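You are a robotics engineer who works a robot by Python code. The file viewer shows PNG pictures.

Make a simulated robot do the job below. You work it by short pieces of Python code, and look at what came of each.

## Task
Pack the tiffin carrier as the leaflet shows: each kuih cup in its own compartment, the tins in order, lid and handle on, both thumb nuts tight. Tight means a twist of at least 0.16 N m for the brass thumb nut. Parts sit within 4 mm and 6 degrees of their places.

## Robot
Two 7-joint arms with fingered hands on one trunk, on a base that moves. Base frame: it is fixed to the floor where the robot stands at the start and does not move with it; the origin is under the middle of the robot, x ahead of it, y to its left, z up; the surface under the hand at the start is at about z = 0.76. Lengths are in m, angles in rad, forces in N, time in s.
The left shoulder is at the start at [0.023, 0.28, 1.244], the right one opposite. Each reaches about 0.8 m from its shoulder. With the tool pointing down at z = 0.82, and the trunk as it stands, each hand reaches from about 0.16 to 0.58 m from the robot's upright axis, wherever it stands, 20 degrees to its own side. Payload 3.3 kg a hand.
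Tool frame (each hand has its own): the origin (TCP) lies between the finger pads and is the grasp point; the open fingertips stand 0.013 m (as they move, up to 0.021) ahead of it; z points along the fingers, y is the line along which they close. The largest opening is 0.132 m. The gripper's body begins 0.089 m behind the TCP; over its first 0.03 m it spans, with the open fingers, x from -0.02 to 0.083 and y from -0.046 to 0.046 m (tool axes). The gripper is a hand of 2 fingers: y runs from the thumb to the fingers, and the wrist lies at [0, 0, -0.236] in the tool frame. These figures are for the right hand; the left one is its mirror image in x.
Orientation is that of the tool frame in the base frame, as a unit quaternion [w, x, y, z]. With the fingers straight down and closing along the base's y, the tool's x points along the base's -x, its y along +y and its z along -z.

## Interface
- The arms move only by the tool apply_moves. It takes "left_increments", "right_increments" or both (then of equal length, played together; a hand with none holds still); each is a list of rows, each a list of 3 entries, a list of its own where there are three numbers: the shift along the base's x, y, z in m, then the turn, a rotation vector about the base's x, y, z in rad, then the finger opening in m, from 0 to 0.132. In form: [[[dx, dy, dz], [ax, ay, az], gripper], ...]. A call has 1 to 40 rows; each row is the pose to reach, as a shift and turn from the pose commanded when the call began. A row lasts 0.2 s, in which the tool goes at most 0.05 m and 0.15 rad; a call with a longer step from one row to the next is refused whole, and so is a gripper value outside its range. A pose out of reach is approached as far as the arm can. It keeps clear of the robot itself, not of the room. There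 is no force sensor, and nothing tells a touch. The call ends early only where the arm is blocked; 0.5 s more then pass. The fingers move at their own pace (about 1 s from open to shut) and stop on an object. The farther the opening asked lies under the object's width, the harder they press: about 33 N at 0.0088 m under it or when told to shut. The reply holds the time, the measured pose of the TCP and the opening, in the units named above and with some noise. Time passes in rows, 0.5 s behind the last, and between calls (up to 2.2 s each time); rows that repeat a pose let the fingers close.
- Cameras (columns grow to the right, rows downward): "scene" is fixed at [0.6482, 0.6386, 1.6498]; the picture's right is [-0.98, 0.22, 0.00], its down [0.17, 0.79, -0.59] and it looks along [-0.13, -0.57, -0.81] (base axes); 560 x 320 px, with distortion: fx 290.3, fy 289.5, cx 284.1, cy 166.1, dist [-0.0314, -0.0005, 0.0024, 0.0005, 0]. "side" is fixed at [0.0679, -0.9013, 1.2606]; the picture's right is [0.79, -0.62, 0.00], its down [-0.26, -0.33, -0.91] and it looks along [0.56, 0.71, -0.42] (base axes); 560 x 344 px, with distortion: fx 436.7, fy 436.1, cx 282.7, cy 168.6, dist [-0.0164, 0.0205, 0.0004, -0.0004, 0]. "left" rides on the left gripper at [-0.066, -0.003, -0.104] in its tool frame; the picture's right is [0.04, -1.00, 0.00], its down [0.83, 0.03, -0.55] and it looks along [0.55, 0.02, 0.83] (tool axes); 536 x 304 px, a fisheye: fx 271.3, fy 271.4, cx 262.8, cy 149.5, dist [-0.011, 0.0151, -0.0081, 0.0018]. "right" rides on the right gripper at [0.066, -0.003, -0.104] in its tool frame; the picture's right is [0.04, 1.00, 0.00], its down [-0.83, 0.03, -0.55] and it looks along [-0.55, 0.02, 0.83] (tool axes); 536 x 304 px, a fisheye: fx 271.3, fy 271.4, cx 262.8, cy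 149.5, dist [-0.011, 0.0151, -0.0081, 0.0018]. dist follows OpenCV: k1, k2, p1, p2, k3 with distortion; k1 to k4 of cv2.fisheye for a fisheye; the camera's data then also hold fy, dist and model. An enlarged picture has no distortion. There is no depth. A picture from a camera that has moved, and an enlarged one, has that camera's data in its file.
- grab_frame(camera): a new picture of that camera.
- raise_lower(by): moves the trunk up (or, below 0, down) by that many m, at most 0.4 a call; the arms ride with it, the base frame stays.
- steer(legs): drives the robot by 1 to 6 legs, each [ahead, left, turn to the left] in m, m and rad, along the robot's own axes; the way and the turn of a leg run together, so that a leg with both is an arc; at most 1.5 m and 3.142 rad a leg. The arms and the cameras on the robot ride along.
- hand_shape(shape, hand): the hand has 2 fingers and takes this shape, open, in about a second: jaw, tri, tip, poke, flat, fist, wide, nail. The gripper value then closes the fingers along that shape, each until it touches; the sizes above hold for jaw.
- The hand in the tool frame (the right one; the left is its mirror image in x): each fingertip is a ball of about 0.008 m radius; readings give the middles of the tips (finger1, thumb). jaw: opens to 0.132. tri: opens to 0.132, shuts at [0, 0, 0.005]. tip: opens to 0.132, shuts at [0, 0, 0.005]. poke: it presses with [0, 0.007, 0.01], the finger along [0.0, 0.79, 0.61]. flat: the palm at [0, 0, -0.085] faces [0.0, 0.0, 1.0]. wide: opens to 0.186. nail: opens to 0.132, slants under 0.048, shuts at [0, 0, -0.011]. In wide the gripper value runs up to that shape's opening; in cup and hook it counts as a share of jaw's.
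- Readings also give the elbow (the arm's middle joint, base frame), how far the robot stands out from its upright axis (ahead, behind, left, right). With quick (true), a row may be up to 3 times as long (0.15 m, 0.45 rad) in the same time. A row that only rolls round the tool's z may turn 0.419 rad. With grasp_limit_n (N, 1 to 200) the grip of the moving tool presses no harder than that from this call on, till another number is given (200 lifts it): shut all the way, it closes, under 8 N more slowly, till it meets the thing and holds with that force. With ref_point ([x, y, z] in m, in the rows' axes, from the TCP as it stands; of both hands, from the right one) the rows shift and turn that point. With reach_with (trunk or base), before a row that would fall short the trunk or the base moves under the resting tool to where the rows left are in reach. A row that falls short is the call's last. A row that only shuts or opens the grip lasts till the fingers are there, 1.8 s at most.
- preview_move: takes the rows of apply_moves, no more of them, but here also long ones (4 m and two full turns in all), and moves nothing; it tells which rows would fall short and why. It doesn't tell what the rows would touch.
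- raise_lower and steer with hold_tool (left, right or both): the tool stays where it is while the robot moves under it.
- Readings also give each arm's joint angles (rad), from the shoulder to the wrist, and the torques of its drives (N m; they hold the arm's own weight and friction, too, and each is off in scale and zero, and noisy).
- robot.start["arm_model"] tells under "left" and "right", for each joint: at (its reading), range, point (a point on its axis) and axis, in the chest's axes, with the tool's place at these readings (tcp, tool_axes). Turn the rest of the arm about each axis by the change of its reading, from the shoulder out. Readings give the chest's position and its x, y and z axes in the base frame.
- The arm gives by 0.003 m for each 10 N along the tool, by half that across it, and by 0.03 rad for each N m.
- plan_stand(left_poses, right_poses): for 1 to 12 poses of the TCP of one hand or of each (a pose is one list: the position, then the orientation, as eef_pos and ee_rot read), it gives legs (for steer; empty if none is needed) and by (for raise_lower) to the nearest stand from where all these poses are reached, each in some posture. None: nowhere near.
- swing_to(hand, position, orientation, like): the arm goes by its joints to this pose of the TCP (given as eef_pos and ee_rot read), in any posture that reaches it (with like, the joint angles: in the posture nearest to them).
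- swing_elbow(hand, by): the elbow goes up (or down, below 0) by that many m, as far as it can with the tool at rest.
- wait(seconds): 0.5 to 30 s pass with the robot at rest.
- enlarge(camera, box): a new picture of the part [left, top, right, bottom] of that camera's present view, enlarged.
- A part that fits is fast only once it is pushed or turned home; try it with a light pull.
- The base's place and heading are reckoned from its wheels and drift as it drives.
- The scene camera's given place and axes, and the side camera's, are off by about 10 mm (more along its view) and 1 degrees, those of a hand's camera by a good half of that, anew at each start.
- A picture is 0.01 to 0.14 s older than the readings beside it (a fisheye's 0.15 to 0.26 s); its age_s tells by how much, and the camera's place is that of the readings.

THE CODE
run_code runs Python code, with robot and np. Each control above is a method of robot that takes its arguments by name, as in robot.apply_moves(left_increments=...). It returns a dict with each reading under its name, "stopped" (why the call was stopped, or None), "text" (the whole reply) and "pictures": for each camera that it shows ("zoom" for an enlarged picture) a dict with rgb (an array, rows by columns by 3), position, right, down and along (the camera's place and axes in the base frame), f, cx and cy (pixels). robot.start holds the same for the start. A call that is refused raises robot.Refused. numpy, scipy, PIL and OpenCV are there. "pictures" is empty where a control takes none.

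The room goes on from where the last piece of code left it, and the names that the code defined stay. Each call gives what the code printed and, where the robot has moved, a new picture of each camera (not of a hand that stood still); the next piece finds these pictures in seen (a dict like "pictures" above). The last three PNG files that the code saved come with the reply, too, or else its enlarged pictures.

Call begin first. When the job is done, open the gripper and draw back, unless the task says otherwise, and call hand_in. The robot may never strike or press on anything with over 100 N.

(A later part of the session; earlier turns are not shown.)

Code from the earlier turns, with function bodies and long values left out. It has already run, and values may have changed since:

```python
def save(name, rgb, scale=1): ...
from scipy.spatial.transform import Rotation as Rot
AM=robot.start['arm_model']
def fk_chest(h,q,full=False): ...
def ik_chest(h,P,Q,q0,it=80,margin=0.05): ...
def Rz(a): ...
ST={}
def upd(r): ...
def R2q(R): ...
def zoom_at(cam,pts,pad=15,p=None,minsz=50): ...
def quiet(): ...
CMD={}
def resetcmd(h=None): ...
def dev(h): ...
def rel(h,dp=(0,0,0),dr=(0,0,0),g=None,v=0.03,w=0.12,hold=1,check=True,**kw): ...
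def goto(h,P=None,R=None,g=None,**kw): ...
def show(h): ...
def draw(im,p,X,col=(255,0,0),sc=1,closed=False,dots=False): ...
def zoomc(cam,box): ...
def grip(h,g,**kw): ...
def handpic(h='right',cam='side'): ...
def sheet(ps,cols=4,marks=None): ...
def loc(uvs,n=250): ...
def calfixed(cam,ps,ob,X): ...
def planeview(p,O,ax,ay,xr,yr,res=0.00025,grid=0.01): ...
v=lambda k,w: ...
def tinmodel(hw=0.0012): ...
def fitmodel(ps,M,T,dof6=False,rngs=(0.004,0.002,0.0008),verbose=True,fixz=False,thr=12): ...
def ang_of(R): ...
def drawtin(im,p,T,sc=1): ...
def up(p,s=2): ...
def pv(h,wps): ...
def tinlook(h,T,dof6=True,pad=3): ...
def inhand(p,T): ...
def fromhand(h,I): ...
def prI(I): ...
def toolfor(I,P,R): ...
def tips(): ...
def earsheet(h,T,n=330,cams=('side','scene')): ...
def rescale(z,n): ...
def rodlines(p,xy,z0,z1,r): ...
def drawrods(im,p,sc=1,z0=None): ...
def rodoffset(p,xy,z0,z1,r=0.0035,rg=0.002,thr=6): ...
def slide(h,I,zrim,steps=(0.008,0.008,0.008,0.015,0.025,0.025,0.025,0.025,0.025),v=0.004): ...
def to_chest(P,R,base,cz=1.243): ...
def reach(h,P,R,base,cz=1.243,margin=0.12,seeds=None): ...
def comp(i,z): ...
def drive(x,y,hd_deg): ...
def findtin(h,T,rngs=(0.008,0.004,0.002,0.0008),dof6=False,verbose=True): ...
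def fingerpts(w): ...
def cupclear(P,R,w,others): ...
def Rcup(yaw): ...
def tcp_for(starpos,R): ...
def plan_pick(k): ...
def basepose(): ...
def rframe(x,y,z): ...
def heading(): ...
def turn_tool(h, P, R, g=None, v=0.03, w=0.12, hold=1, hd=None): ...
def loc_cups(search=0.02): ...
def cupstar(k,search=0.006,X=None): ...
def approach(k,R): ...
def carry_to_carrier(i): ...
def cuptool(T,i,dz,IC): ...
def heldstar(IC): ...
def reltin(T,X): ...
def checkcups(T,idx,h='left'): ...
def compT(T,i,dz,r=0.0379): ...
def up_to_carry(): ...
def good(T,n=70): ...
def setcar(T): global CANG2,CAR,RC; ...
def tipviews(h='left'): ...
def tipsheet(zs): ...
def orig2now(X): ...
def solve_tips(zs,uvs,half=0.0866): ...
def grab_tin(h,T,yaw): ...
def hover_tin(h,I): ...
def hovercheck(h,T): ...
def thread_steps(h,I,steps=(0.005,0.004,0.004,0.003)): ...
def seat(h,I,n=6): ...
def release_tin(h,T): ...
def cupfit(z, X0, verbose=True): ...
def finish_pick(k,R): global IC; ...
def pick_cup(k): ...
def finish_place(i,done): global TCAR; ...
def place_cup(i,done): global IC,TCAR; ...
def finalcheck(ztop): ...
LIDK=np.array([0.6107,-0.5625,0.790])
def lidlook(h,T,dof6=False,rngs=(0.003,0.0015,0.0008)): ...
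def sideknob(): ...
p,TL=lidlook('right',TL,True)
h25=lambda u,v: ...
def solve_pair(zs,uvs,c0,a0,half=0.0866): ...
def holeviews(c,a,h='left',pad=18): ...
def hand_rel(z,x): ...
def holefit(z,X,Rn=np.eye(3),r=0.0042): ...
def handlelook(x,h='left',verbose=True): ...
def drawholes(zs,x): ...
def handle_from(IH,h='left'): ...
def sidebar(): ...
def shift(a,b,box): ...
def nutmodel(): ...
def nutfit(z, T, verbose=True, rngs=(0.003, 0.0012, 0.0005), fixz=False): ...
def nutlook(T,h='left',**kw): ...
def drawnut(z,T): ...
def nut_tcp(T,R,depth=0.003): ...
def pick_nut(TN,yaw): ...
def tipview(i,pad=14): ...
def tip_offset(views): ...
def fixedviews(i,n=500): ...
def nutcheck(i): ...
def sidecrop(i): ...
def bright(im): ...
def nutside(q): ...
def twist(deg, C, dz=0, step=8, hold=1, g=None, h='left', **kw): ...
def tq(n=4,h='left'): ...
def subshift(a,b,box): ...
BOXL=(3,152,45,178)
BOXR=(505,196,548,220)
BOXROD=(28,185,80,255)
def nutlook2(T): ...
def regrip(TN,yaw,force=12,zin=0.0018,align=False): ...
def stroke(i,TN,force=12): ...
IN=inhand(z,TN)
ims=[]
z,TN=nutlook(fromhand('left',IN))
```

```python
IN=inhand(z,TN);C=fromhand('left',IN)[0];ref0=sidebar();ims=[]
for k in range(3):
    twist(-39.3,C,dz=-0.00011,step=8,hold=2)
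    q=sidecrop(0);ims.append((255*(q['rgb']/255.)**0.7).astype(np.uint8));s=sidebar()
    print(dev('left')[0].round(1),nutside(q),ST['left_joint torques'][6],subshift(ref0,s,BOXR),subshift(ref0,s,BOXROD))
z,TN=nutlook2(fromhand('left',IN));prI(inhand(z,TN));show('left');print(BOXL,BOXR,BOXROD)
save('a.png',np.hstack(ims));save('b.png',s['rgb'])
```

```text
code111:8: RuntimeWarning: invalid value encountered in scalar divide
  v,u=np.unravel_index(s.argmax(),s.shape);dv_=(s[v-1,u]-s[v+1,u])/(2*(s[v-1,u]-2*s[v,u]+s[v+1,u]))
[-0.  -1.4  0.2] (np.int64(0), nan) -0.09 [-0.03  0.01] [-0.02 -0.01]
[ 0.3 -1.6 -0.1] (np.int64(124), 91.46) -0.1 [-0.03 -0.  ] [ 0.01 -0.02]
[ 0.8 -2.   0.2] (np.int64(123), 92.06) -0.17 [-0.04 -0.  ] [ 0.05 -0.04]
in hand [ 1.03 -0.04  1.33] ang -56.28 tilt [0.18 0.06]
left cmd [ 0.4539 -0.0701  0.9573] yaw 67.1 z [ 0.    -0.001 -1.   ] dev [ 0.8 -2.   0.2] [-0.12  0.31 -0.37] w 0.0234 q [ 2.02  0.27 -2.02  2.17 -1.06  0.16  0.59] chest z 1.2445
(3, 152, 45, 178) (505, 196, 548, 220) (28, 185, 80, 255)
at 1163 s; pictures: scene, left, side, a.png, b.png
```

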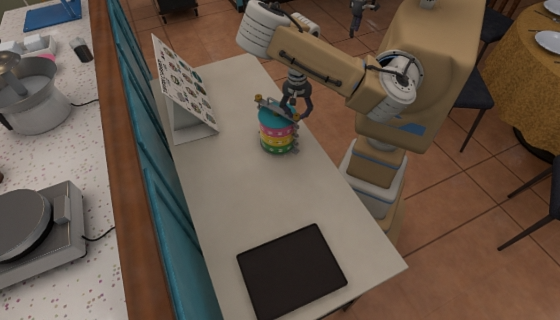

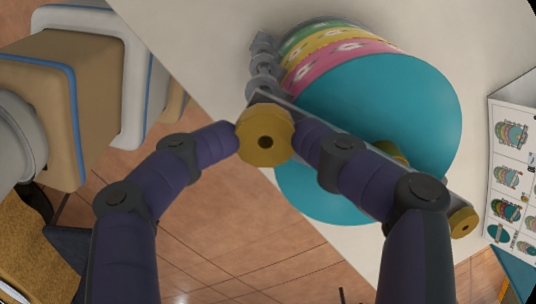

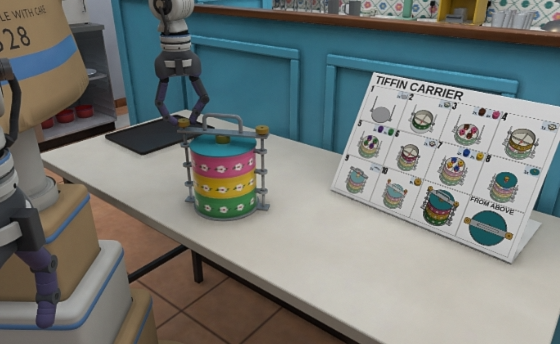

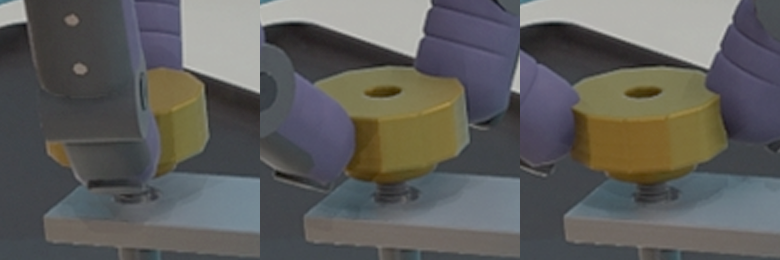

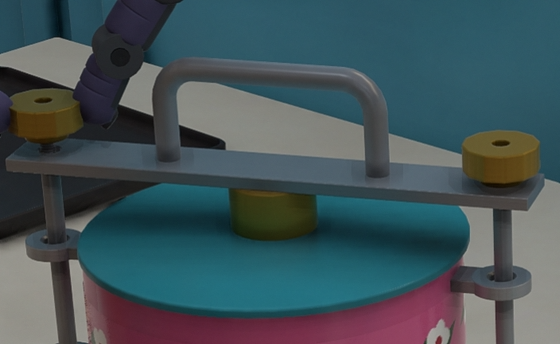

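```python
ims=[]
for k in range(2,7):
    print('stroke',k);TN,q,s=stroke(0,TN);ims.append((255*(q['rgb']/255.)**0.7).astype(np.uint8));print('   dev',dev('left')[0].round(1))
save('a.png',np.hstack(ims));save('b.png',s['rgb'])
```

```text
stroke 2
top 0.9567 side 93.92 tq -0.15 hand [0.7 0.5 1.9] bar L [ 0.09 -0.11] R [-0.04  0.  ] rod [ 0.06 -0.04]
   dev [ 0.8 -1.8  0.7]
stroke 3
top 0.9564 side 95.65 tq -0.14 hand [0.7 0.1 1.7] bar L [0.04 0.01] R [-0.06  0.01] rod [ 0.04 -0.06]
   dev [ 1.  -1.2  0.3]
stroke 4
top 0.9556 side 97.24 tq -0.1 hand [1.  0.7 1.8] bar L [ 0.05 -0.01] R [-0.07 -0.  ] rod [ 0.11 -0.11]
   dev [-0.5 -1.8 -0.9]
stroke 5
top 0.9551 side 99.14 tq -0.12 hand [-1.2  0.5  1.9] bar L [-0.04  0.12] R [-0.13 -0.01] rod [ 0.12 -0.11]
   dev [-0.2 -1.7  0.5]
stroke 6
top 0.9550 side 100.93 tq -0.14 hand [0.5 0.4 2.2] bar L [-0.08  0.24] R [-0.15 -0.01] rod [ 0.1  -0.12]
   dev [ 0.1 -0.  -0.5]
at 1208 s; pictures: scene, side, a.png, b.png
```

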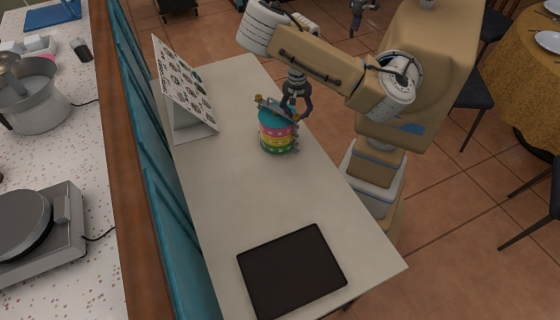

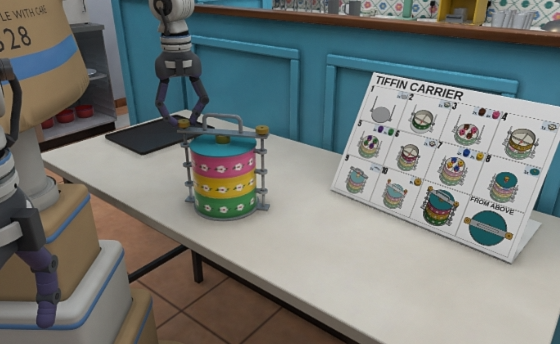

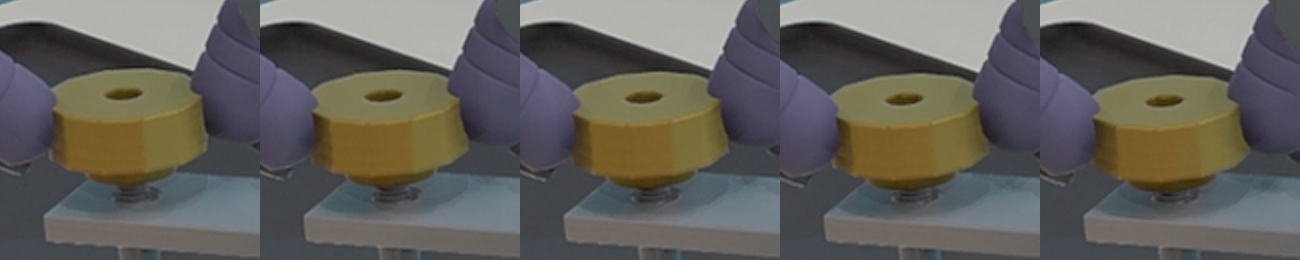

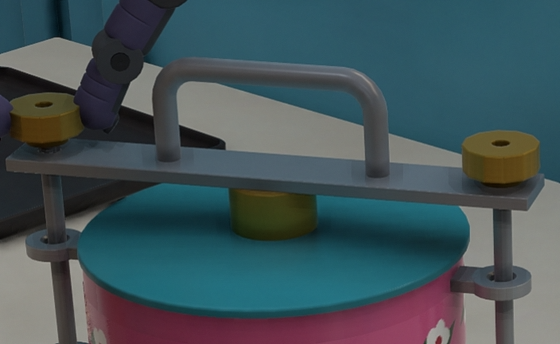

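```python
ims=[]
for k in range(7,11):
    print('stroke',k);TN,q,s=stroke(0,TN);ims.append((255*(q['rgb']/255.)**0.7).astype(np.uint8));print('   dev',dev('left')[0].round(1))
    if ST['left_joint torques'][6]<-0.24 or np.abs(subshift(ref0,s,BOXR)).max()>1.5: print('stop');break
save('a.png',np.hstack(ims));save('b.png',s['rgb'])
```

```text
stroke 7
top 0.9546 side 102.32 tq -0.09 hand [0.7 0.2 1.4] bar L [-0.2   0.05] R [-0.43 -0.03] rod [ 0.15 -0.28]
   dev [ 0.5 -2.5 -0.8]
stroke 8
top 0.9544 side 103.81 tq -0.16 hand [1.1 0.6 0.9] bar L [-0.28  0.12] R [-0.51  0.17] rod [ 0.17 -0.34]
   dev [ 0.8 -1.1 -0. ]
stroke 9
top 0.9537 side 104.47 tq -0.15 hand [1.1 1.4 1.7] bar L [ 0.19 -0.39] R [-0.76  0.16] rod [ 0.64 -0.72]
   dev [ 0.1 -0.3 -0.7]
stroke 10
top 0.9531 side 106.29 tq -0.14 hand [-0.2  1.3  2.3] bar L [ 0.04 -0.3 ] R [-0.77  0.18] rod [ 0.65 -0.74]
   dev [ 0.6 -0.4  0.6]
at 1244 s; pictures: scene, side, a.png, b.png
```

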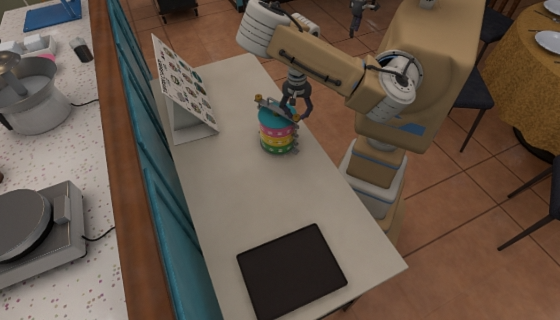

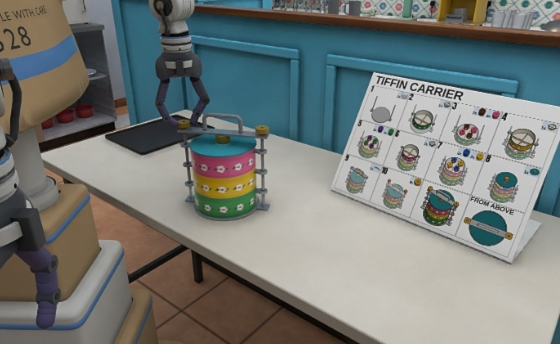

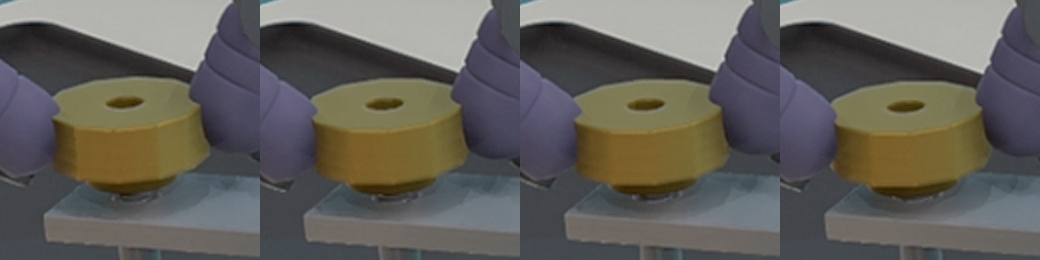

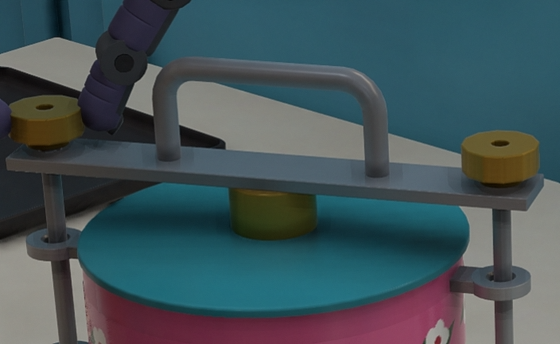

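```python
b=ST['robot x, y, heading'];print(b,TN[0]);show('right')
def Rside(pitch,hdir,flip):
    # fingers point along heading hdir, pitched down; y in the vertical plane
    h=np.radians(hdir);p=np.radians(pitch);zt=np.array([np.cos(h)*np.cos(p),np.sin(h)*np.cos(p),-np.sin(p)])
    xt=np.array([np.sin(h),-np.cos(h),0])*flip;return np.c_[xt,np.cross(zt,xt),zt]
PH=np.array([0.509,-0.139,0.972])
print(np.round(AM['right']['range'],2).tolist())
for pitch in (15,30,45,60):
    for flip in (1,-1):
        R=Rside(pitch,40,flip);Pc,Rc=to_chest(PH,R,b,1.245);sol=[]
        for sd_ in [np.r_[a1,a2,a3,1.8,a5,0.1,x] for a1,a2,a3 in((2.2,1.2,-2.3),(1.2,0.6,-1.5),(0.6,0.4,-0.8)) for a5 in(-1.1,0.5) for x in(-1.8,0,1.8)]:
            q,e=ik_chest('right',Pc,Rc,sd_,it=60,margin=0.1)
            if e<1e-3: sol.append(q.round(2))
        print(pitch,flip,len(sol),sol[:2])
quiet()
```

```text
[0.1352, 0.0165, -0.718] [ 0.4538 -0.0704  0.9531]
right cmd [ 0.0519 -0.5308  0.9589] yaw -40.9 z [-0.001  0.003 -1.   ] dev [ 1.3 -0.1  0.5] [0. 0. 0.] w 0.0491 q [ 2.26  1.28 -2.31  2.02 -1.41  0.12  0.68] chest z 1.2458
[[-1.15, 2.97], [-0.4, 2.57], [-2.57, 2.57], [0.03, 2.51], [-1.47, 1.47], [-2.01, 2.01], [-3.0, 3.0]]
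15 1 12 [array([ 1.3 ,  0.26, -2.01,  1.6 ,  0.23,  0.01, -1.88]), array([ 1.37,  0.23, -2.14,  1.59,  0.34, -0.  , -1.8 ])]
15 -1 17 [array([ 0.82,  0.28, -1.22,  1.59, -0.44, -0.02,  0.82]), array([ 1.19,  0.3 , -1.83,  1.6 ,  0.08,  0.02,  1.16])]
30 1 12 [array([ 1.49,  0.2 , -1.98,  1.67, -0.1 , -0.1 , -1.66]), array([ 1.56,  0.17, -2.08,  1.67, -0.01, -0.1 , -1.6 ])]
30 -1 16 [array([ 1.14,  0.25, -1.43,  1.64, -0.55, -0.17,  1.17]), array([ 1.41,  0.23, -1.85,  1.66, -0.21, -0.11,  1.4 ])]
45 1 12 [array([ 1.68,  0.05, -1.96,  1.6 , -0.41, -0.04, -1.42]), array([ 1.74,  0.02, -2.05,  1.61, -0.32, -0.02, -1.36])]
45 -1 15 [array([ 1.41,  0.1 , -1.56,  1.56, -0.77, -0.15,  1.47]), array([ 1.59,  0.08, -1.83,  1.59, -0.53, -0.07,  1.64])]
60 1 12 [array([ 1.81, -0.16, -1.95,  1.4 , -0.67,  0.17, -1.29]), array([ 1.87, -0.19, -2.05,  1.42, -0.55,  0.2 , -1.21])]
60 -1 15 [array([ 1.61, -0.13, -1.64,  1.33, -0.98,  0.01,  1.62]), array([ 1.74, -0.14, -1.85,  1.38, -0.78,  0.12,  1.77])]
at 1244 s; pictures: q.png
```

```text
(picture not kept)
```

```python
grip('left',0.036);z,TN=nutlook2(TN);print(TN[0],ang_of(TN[1]));TNL=TN
rel('left',[0,0,0.03],v=0.01,hold=2,learn=False)
RH=Rside(30,40,1);Pw=rframe(0.39,-0.16,1.07);print(Pw)
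r=upd(robot.swing_to(hand='right',position=Pw.tolist(),orientation=list(map(float,R2q(RH))),like=[1.5,0.5,-2.0,1.9,-0.1,0.0,-1.66]));print(r['text'][:300]);resetcmd('right');show('right');show('left');quiet()
```

```text
[ 0.4536 -0.0705  0.953 ] -41.3451804176465
[ 0.3237 -0.3606  1.07  ]
time_s: 1248.9
left_eef_pos: [0.455, -0.0718, 0.9862]
left_ee_rot: [0.0, -0.552, 0.834, -0.001]
left_gripper_width: 0.0351
left_shape: jaw
left_fingertips: [[0.0005, 0.0262, 0.0052], [0.0001, -0.0259, 0.0046]]
left_joint angles: [2.096, 0.274, -1.991, 2.18, -1.073, 0.25, 0.609]
left_joint torques: [
right cmd [ 0.3235 -0.3619  1.0691] yaw 130.0 z [ 0.662  0.556 -0.503] dev [0. 0. 0.] [0. 0. 0.] w 0.0491 q [ 1.53  1.15 -1.56  2.01 -0.59  0.45 -1.91] chest z 1.2474
left cmd [ 0.4549 -0.0706  0.9852] yaw 67.0 z [ 0.    -0.001 -1.   ] dev [ 0.1 -1.2  1. ] [-0.02 -0.04 -0.  ] w 0.0351 q [ 2.1   0.27 -1.99  2.18 -1.07  0.25  0.61] chest z 1.2474
at 1249 s; pictures: scene, right, left, side, q.png
```

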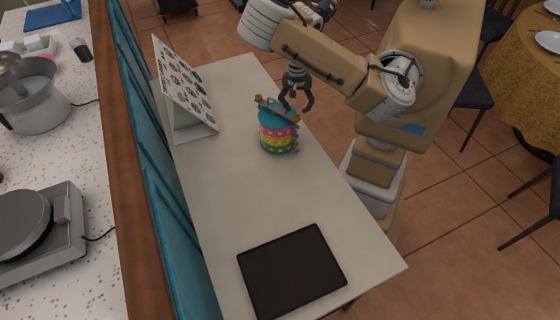

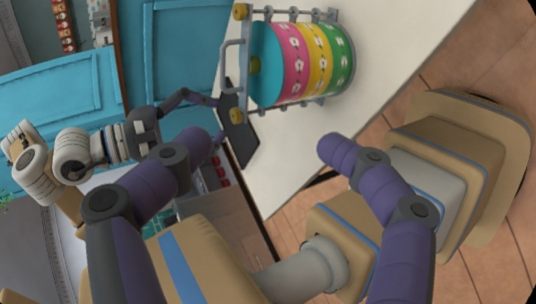

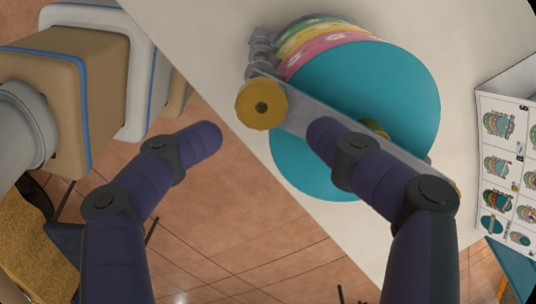

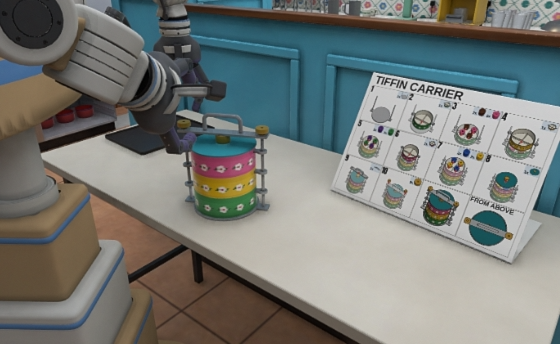

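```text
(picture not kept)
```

```python
hd_=np.array([np.cos(np.radians(-50.3)),np.sin(np.radians(-50.3)),0]);NL=np.r_[TNL[0][:2],0]
PH=NL+0.0865*hd_+[0,0,0.972];print(PH)
goto('right',PH-0.15*RH[:,2],RH,g=0.036,v=0.02,hold=3)
def loopview(cam):
    zz=zoom_at(cam,[PH+s*0.1*hd_+[0,0,d] for s in(-1,1) for d in(-0.05,0.01)],5);im=(255*(zz['rgb']/255.)**0.8).astype(np.uint8)
    draw(im,zz,np.array([PH-0.04*hd_,PH+0.04*hd_]));return zz,im
r1,i1=loopview('right')
goto('right',PH-0.07*RH[:,2],RH,v=0.01,hold=3);show('right')
r2,i2=loopview('right')
save('a.png',np.hstack([i1,i2]))
```

```text
[ 0.5089 -0.137   0.972 ]
right cmd [ 0.4624 -0.1756  1.0074] yaw 130.1 z [ 0.663  0.558 -0.499] dev [-0.1  0.8  0.9] [ 0.1  -0.07  0.1 ] w 0.0361 q [ 1.34  0.46 -1.6   1.91 -0.45 -0.15 -1.78] chest z 1.2466
at 1254 s; pictures: scene, right, side, a.png
```

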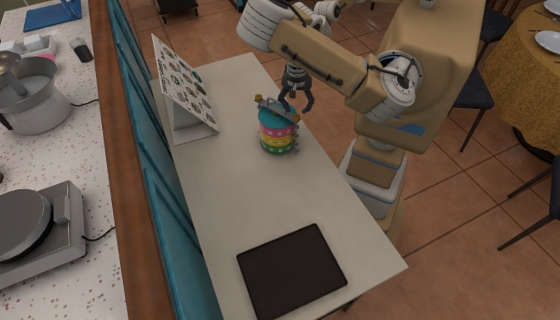

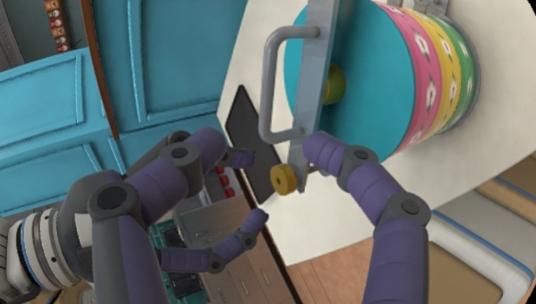

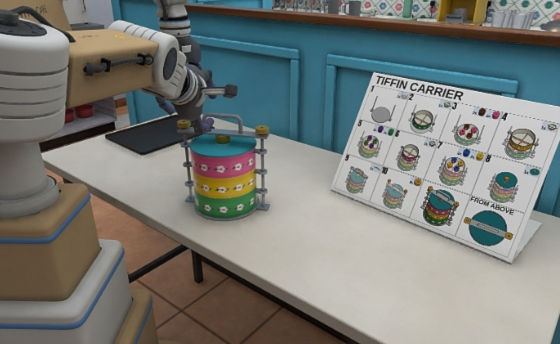

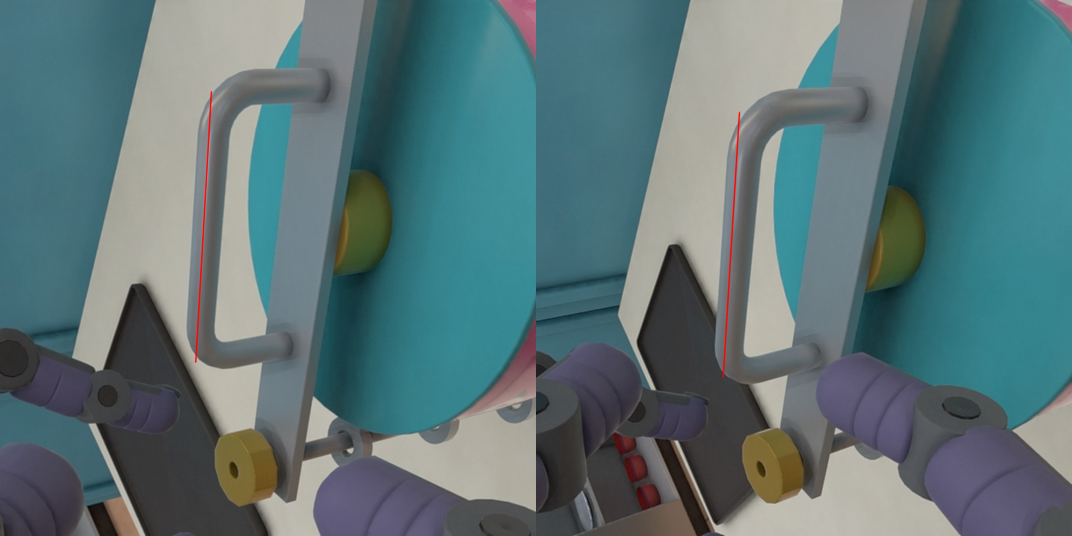

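```python
print(RH[:,1])
PH=PH+0.0016*RH[:,1]*np.sign(-RH[2,1]);PG=PH+0.008*hd_
goto('right',PG-0.03*RH[:,2],RH,g=0.024,v=0.01,hold=3)
r1,i1=loopview('right')
goto('right',PG-0.002*RH[:,2],RH,v=0.005,hold=3,learn=False);show('right')
r2,i2=loopview('right')
save('a.png',np.hstack([i1,i2]));l=zoom_at('left',[PH+s*0.06*hd_+[0,0,d] for s in(-1,1) for d in(-0.04,0.02)],15);save('b.png',l['rgb'])
```

```text
[-0.383  -0.3214 -0.866 ]
right cmd [ 0.5121 -0.1448  0.9716] yaw 130.0 z [ 0.663  0.557 -0.5  ] dev [-0.6 -0.8 -0.6] [-0.03 -0.01  0.11] w 0.0225 q [ 1.28  0.25 -1.65  1.65 -0.37 -0.12 -1.86] chest z 1.2488
at 1258 s; pictures: scene, right, side, a.png, b.png
```

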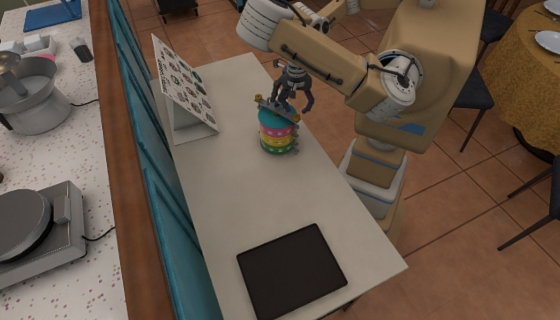

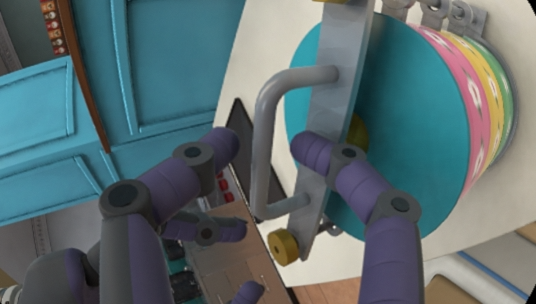

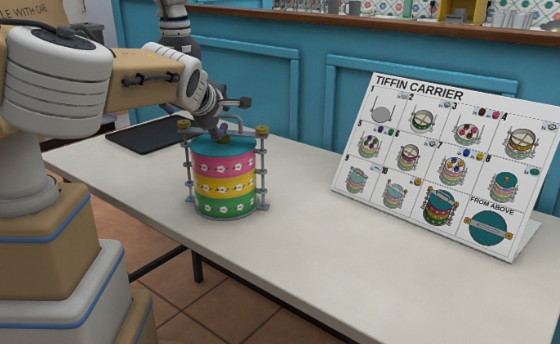

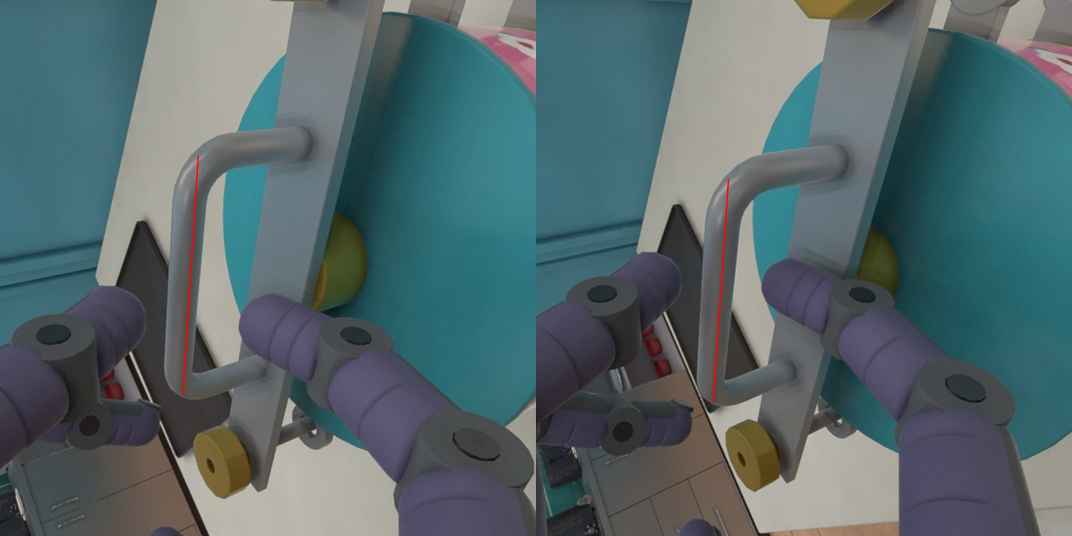

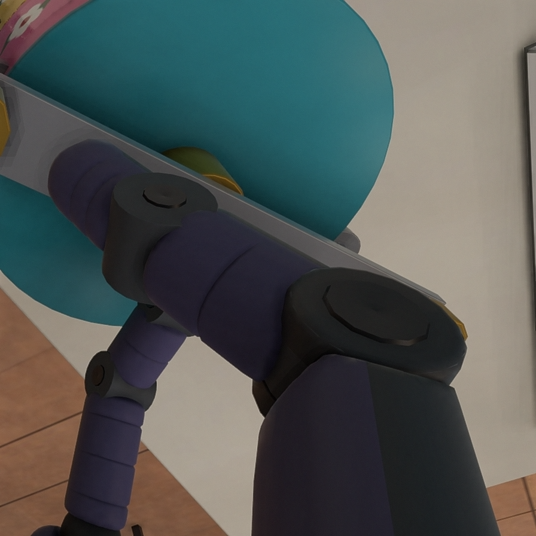

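```python
rel('right',-0.0008*RH[:,1],hold=2,learn=False)
twist(63,TNL[0],step=10,hold=2)
l=zoom_at('left',[PG+s*0.04*hd_+[0,0,d] for s in(-1,1) for d in(-0.03,0.03)],15);im=(255*(l['rgb']/255.)**0.7).astype(np.uint8);draw(im,l,np.array([PH-0.04*hd_,PH+0.04*hd_]))
s=zoomc('side',[170,85,280,160]);save('b.png',s['rgb']);save('a.png',im)
```

```text
at 1261 s; pictures: scene, left, side, b.png, a.png
```

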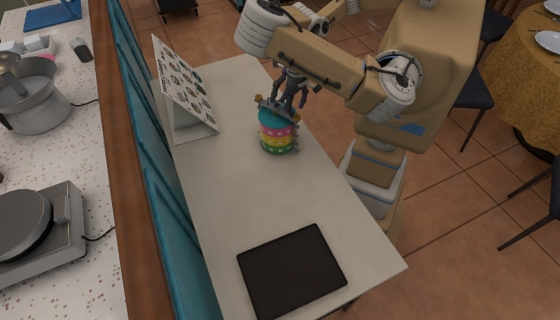

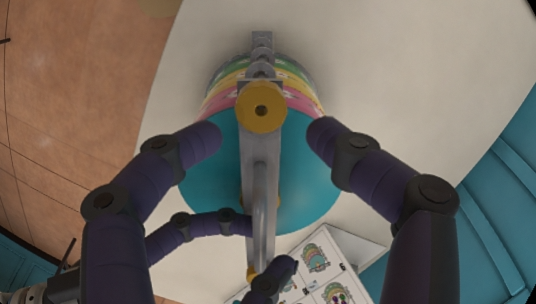

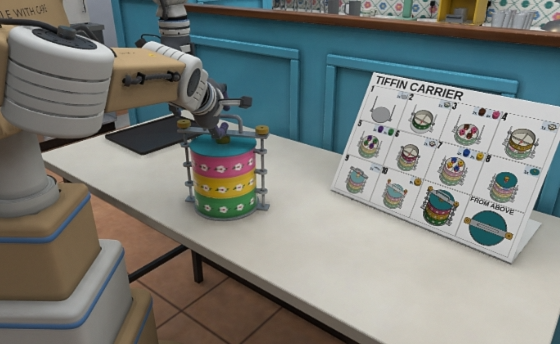

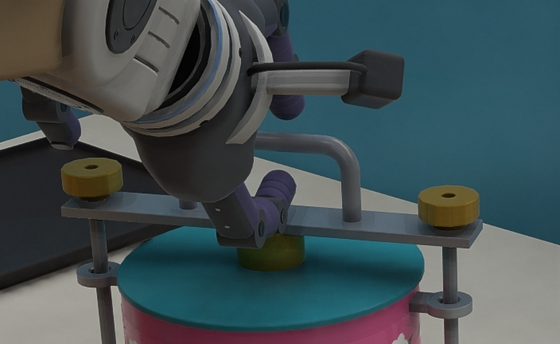

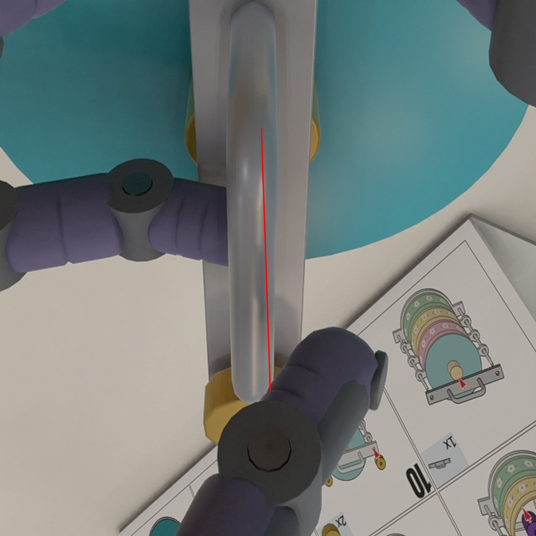

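```python
rel('right',-0.002*RH[:,2],hold=2,learn=False)
s0=zoomc('side',[176,115,272,150])
grip('right',0.0,grasp_limit_n=7);grip('right',0.0);grip('right',0.0,grasp_limit_n=18);show('right');print(ST['right_fingertips'])
s1=zoomc('side',[176,115,272,150]);print(subshift(s0,s1,BOXR),subshift(s0,s1,BOXL),subshift(s0,s1,BOXROD))
r2,i2=loopview('right')
z,TN=nutlook2(TNL);print(TN[0],ang_of(TN[1]),TN[2])
save('a.png',np.hstack([i2,drawnut(z,TN)]));save('b.png',np.vstack([s0['rgb'],s1['rgb']]))
```

```text
right cmd [ 0.5111 -0.1457  0.9733] yaw 130.0 z [ 0.663  0.557 -0.5  ] dev [ 1.1  1.7 -1. ] [-0.11 -0.04  0.24] w 0.0 q [ 1.28  0.25 -1.65  1.65 -0.37 -0.13 -1.86] chest z 1.2474
[[-0.0006, 0.0045, 0.0044], [0.0, -0.0003, 0.0033]]
[-3.92 13.69] [0.72 1.85] [1.9 1.2]
[ 0.4537 -0.0738  0.9543] -44.39497122304469 69
at 1265 s; pictures: scene, right, side, a.png, b.png
```

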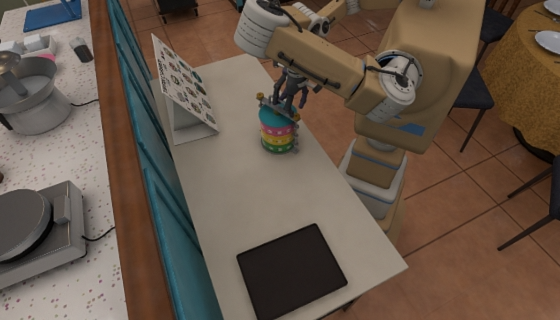

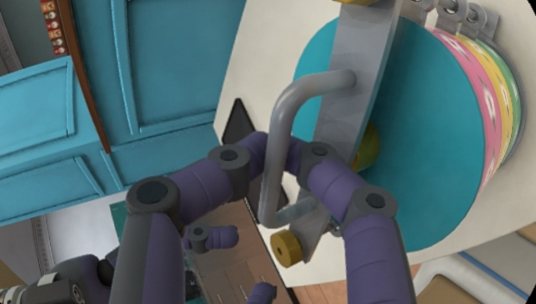

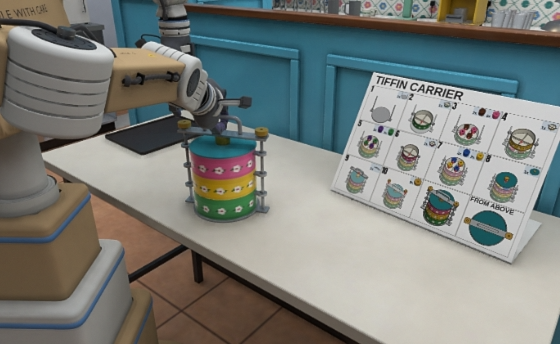

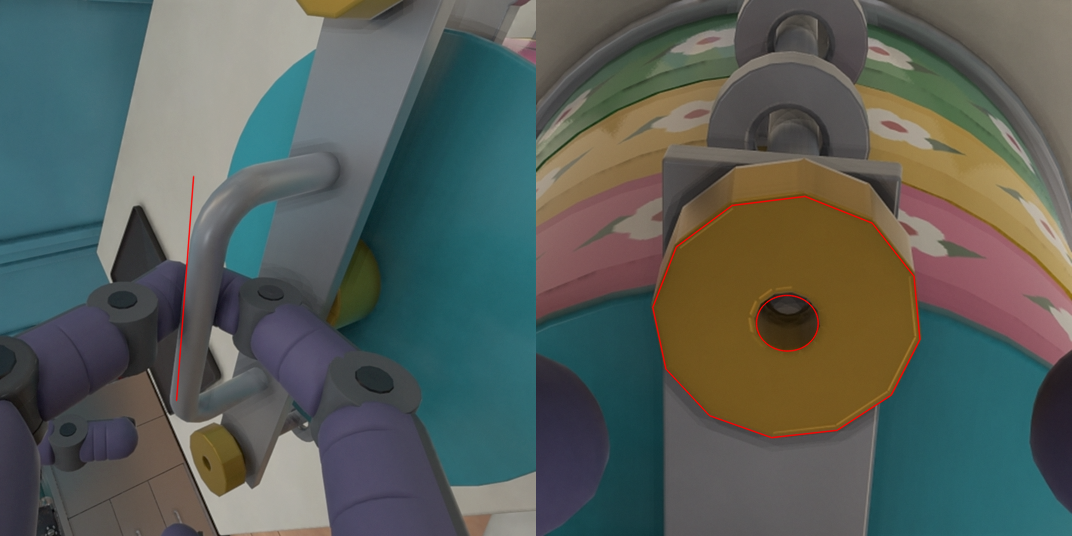

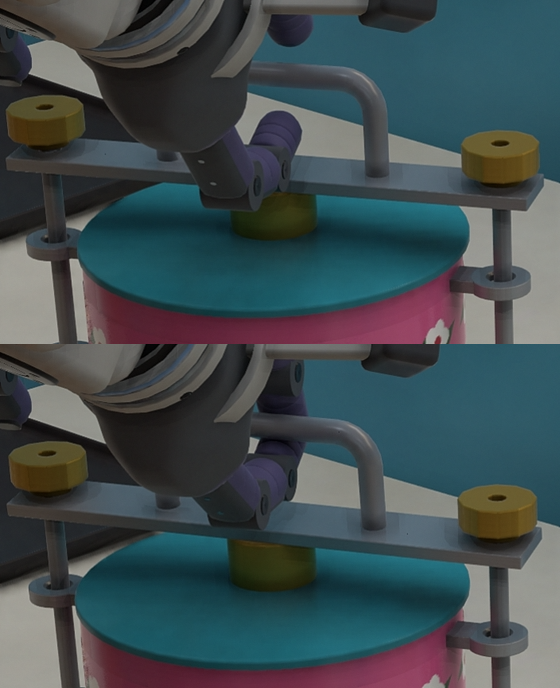

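```python
grip('right',0.012,grasp_limit_n=7);grip('right',0.024);upd(robot.wait(seconds=1))
s2=zoomc('side',[176,115,272,150]);print(subshift(s0,s2,BOXR),subshift(s0,s2,BOXL),subshift(s0,s2,BOXROD))
r2,i2=loopview('right')
z,TN=nutlook2(TN);print(TN[0],ang_of(TN[1]),TN[2])
l=zoom_at('left',[PG+s*0.04*hd_+[0,0,d] for s in(-1,1) for d in(-0.03,0.03)],15);im=(255*(l['rgb']/255.)**0.7).astype(np.uint8);draw(im,l,np.array([PH-0.04*hd_,PH+0.04*hd_]))
save('a.png',np.hstack([i2,im]));save('b.png',np.vstack([s1['rgb'],s2['rgb']]))
```

```text
[-3.27 12.42] [1.27 2.25] [2.08 0.92]
[ 0.4542 -0.0735  0.9544] -44.38227270932439 67
at 1268 s; pictures: scene, right, side, a.png, b.png
```

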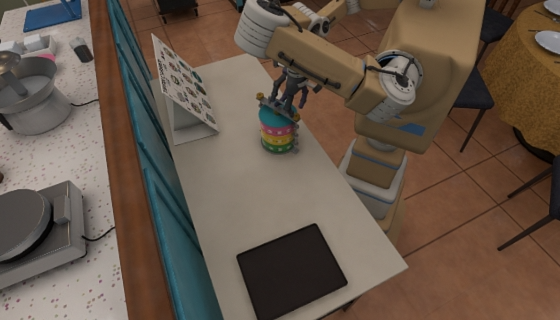

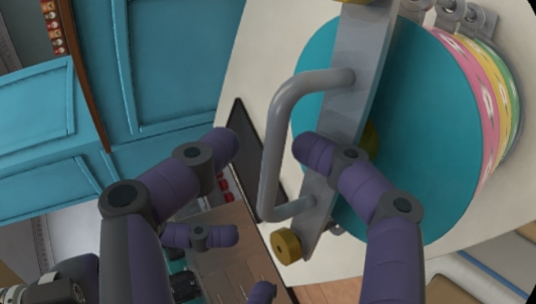

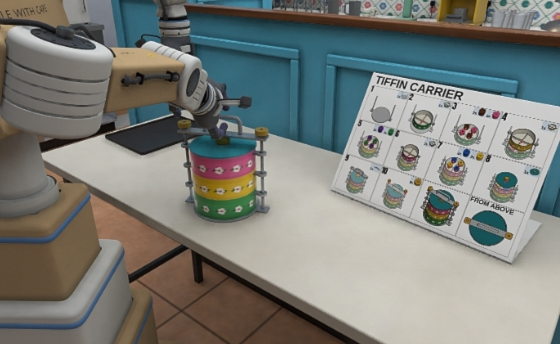

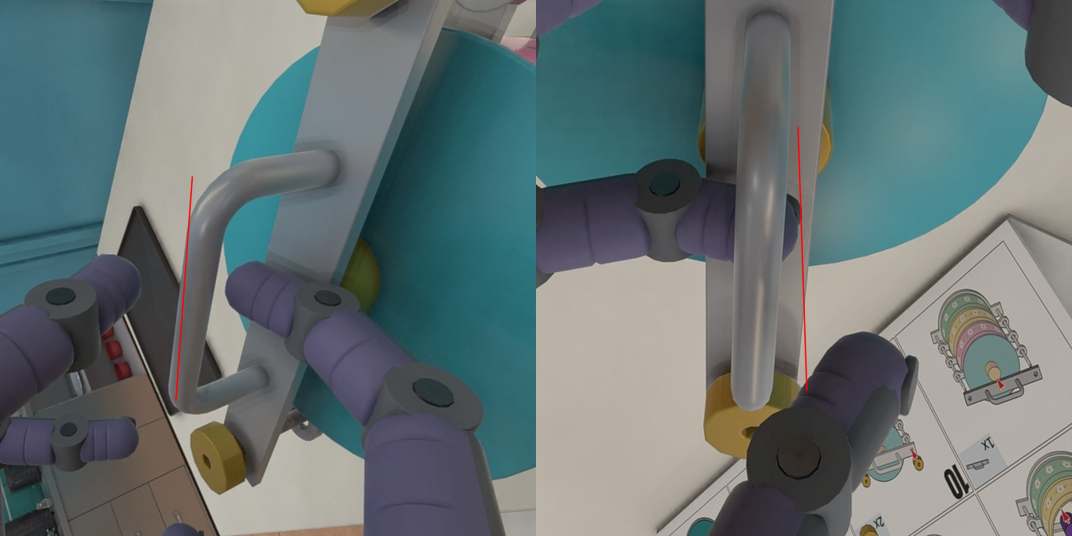

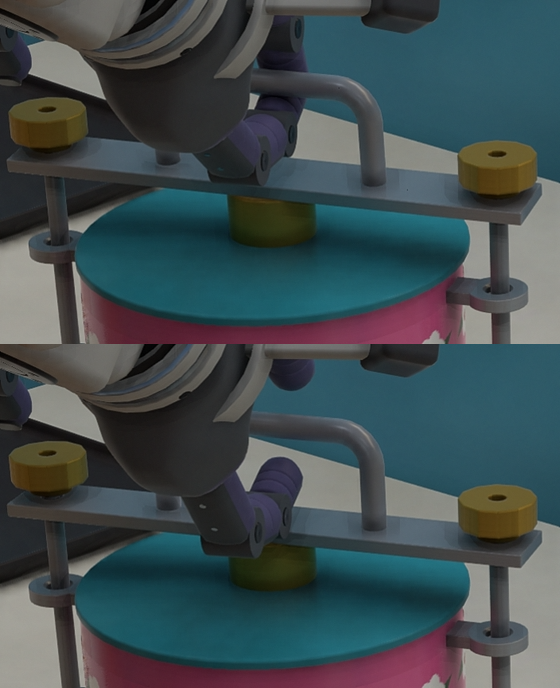

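```python
goto('right',PG-0.10*RH[:,2],RH,v=0.01,hold=2)
hd_=np.array([np.cos(np.radians(-53.3)),np.sin(np.radians(-53.3)),0]);nl_=np.array([-hd_[1],hd_[0],0]);NL=np.r_[TN[0][:2],0];CC=NL+0.0865*hd_;print(CC,nl_)
def Rup(pitch,hdir):
    h=np.radians(hdir);p=np.radians(pitch);zt=np.array([np.cos(h)*np.cos(p),np.sin(h)*np.cos(p),-np.sin(p)])
    xt=np.array([np.cos(h)*np.sin(p),np.sin(h)*np.sin(p),np.cos(p)]);return np.c_[xt,np.cross(zt,xt),zt]
RP=Rup(38,36.7);b=ST['robot x, y, heading'];PP=CC-0.040*nl_+[0,0,0.925]
Pc,Rc=to_chest(PP,RP,b,1.245);print(ik_chest('right',Pc,Rc,np.r_[ST['right_joint angles'][:6],-0.3],it=60,margin=0.1))
print(Rot.from_matrix(RP@RH.T).as_rotvec(),RH[:,2])
print(pv('right',[(PP-0.07*RP[:,2]+[0,0,0.03],RP),(PP+[0,0,0.02],RP),(PP,RP)]))
print(LIDK if 'LIDK' in globals() else None, TL)
quiet()
```

```text
[ 0.5059 -0.1428  0.    ] [0.8018 0.5976 0.    ]
(array([ 1.7666,  0.0262, -2.4656,  1.7432,  0.1896, -0.1989, -2.902 ]), np.float64(0.007104268419372488))
[-1.0853 -0.7195  0.8299] [ 0.6634  0.5567 -0.5   ]
every row is in reach
[ 0.6107 -0.5625  0.79  ] (array([ 0.5067, -0.1374,  0.934 ]), array([[ 0.9995,  0.0303, -0.0035],
       [-0.0303,  0.9995, -0.0024],
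       [ 0.0035,  0.0025,  1.    ]]), 165)
at 1270 s; pictures: scene, right, side, q.png
```

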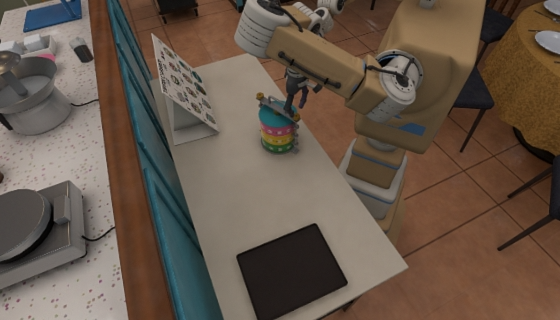

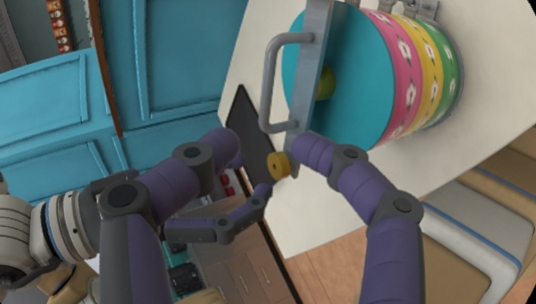

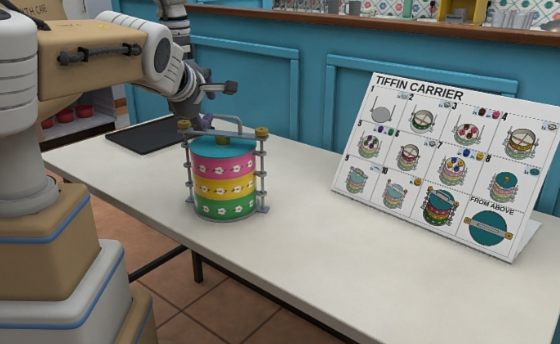

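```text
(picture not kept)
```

```python
RP=Rup(42,36.7)@Rz(np.pi)
goto('right',PP-0.08*RP[:,2]+[0,0,0.03],RP,g=0.004,v=0.01,w=0.12,hold=2);show('right')
goto('right',PP+[0,0,0.015],RP,v=0.01,hold=3);show('right');print(ST['right_fingertips'])
zr=zoom_at('right',[PP+s*0.06*hd_+[0,0,d] for s in(-1,1) for d in(-0.03,0.05)],5)
l=zoom_at('left',[PP+s*0.05*hd_+t*nl_ for s in(-1,1) for t in(-0.04,0.06)],5)
save('a.png',np.hstack([zr['rgb'],(255*(l['rgb']/255.)**0.7).astype(np.uint8)]));save('b.png',zoomc('side',[170,85,280,160])['rgb'])
```

```text
right cmd [ 0.4262 -0.2024  1.0087] yaw 36.6 z [ 0.595  0.445 -0.669] dev [ 0.1 -0.6  0.7] [ 0.24  0.3  -0.02] w 0.004 q [ 1.37  0.48 -1.42  2.02 -0.85 -0.23  0.  ] chest z 1.2472
right cmd [ 0.4739 -0.1668  0.9399] yaw 36.7 z [ 0.596  0.445 -0.669] dev [ 0.4 -0.  -0.3] [0.19 0.06 0.03] w 0.004 q [ 1.24  0.28 -1.53  1.74 -0.69 -0.29 -0.19] chest z 1.2461
[[0.0001, 0.0101, 0.0055], [-0.0002, -0.0105, 0.0042]]
at 1276 s; pictures: scene, right, side, a.png, b.png
```

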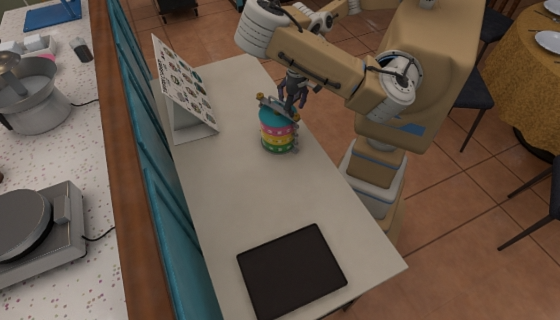

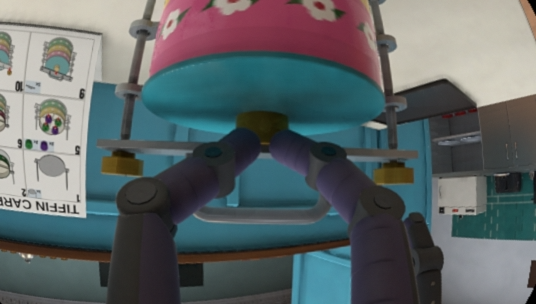

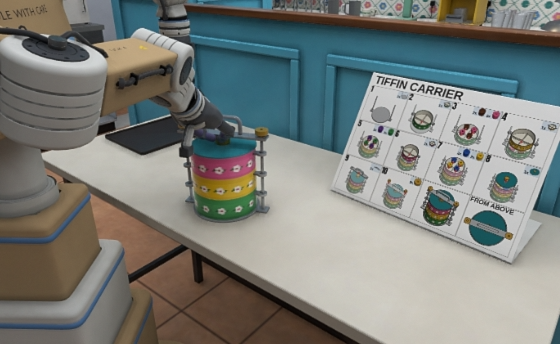

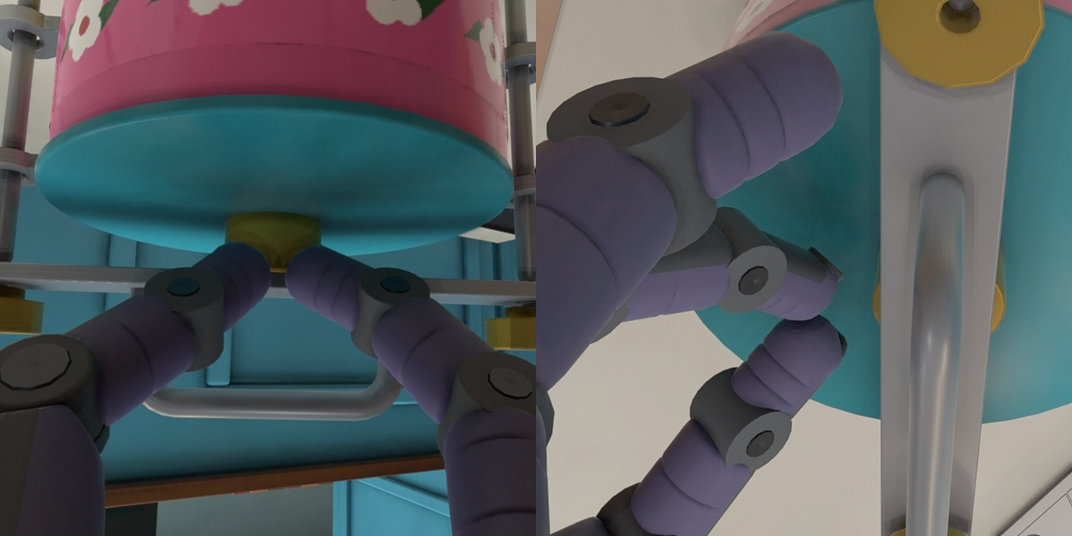

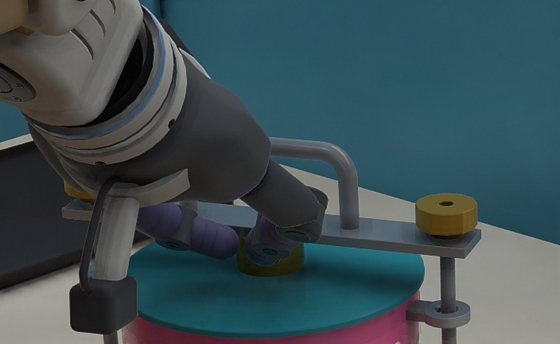

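```python
print([k for k in ST if 'chest' in k])
def jacF(h):
    q=np.array(ST[h+'_joint angles']);P0,R0=fk_chest(h,q)[:2];J=[]
    for i in range(7):
        d=q.copy();d[i]+=1e-4;J.append((fk_chest(h,d)[0]-P0)/1e-4)
    return np.array(J)
def tqs(h,n=2):
    v=[ST[h+'_joint torques']]
    for i in range(n-1): upd(robot.wait(seconds=0.5));v.append(ST[h+'_joint torques'])
    return np.mean(v,0)
goto('right',PP+[0,0,0.005],v=0.004,hold=2,learn=False);t_free=tqs('right',3)
for k in range(7):
    rel('right',[0,0,-0.0012],hold=2,learn=False);t=tqs('right')-t_free
    F=np.linalg.lstsq(jacF('right'),t,rcond=None)[0]
    print('%.4f'%CMD['right'][0][2],dev('right')[0].round(1),t.round(2),F.round(1))
    if np.linalg.norm(F)>11: break
zr=zoom_at('right',[PP+s*0.06*hd_+[0,0,d] for s in(-1,1) for d in(-0.03,0.05)],5);save('a.png',zr['rgb'])
```

```text
['chest position', 'chest axes']
0.9288 [0.7 0.1 0.1] [ 0.13 -0.18  0.01  0.07  0.01 -0.01  0.01] [-0.   0.2  0.1]
0.9276 [0.7 0.3 0.1] [-0.13 -0.07  0.    0.11 -0.15 -0.01  0.02] [-0.3 -0.1  0. ]
0.9264 [ 1.6  0.7 -0. ] [-0.88 -0.11 -1.07 -0.31 -0.51 -0.06  0.03] [ 0.1  1.  -2.8]
0.9252 [1.8 0.4 1. ] [-1.52  0.64 -1.66 -0.64 -0.99 -0.18  0.04] [ 0.  -0.3 -4. ]
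0.9240 [1.6 0.5 2.1] [-2.38  1.13 -2.98 -0.79 -1.54 -0.23  0.01] [-0.6 -1.2 -6.1]
NOTE dev right [ 1.7 -0.4  4.4] [ 0.37 -0.15  0.07]
0.9228 [ 1.6 -0.7  4.6] [-3.42  0.78 -3.58 -1.27 -1.77 -0.3   0.04] [ 0.3  1.3 -9.3]
NOTE dev right [ 2.1 -0.9  4.9] [ 0.35 -0.42  0.03]
0.9216 [ 2.9 -1.1  6.1] [-3.63  0.61 -4.27 -1.38 -2.16 -0.23  0.1 ] [  0.1   1.6 -10.5]
at 1287 s; pictures: scene, right, side, a.png
```

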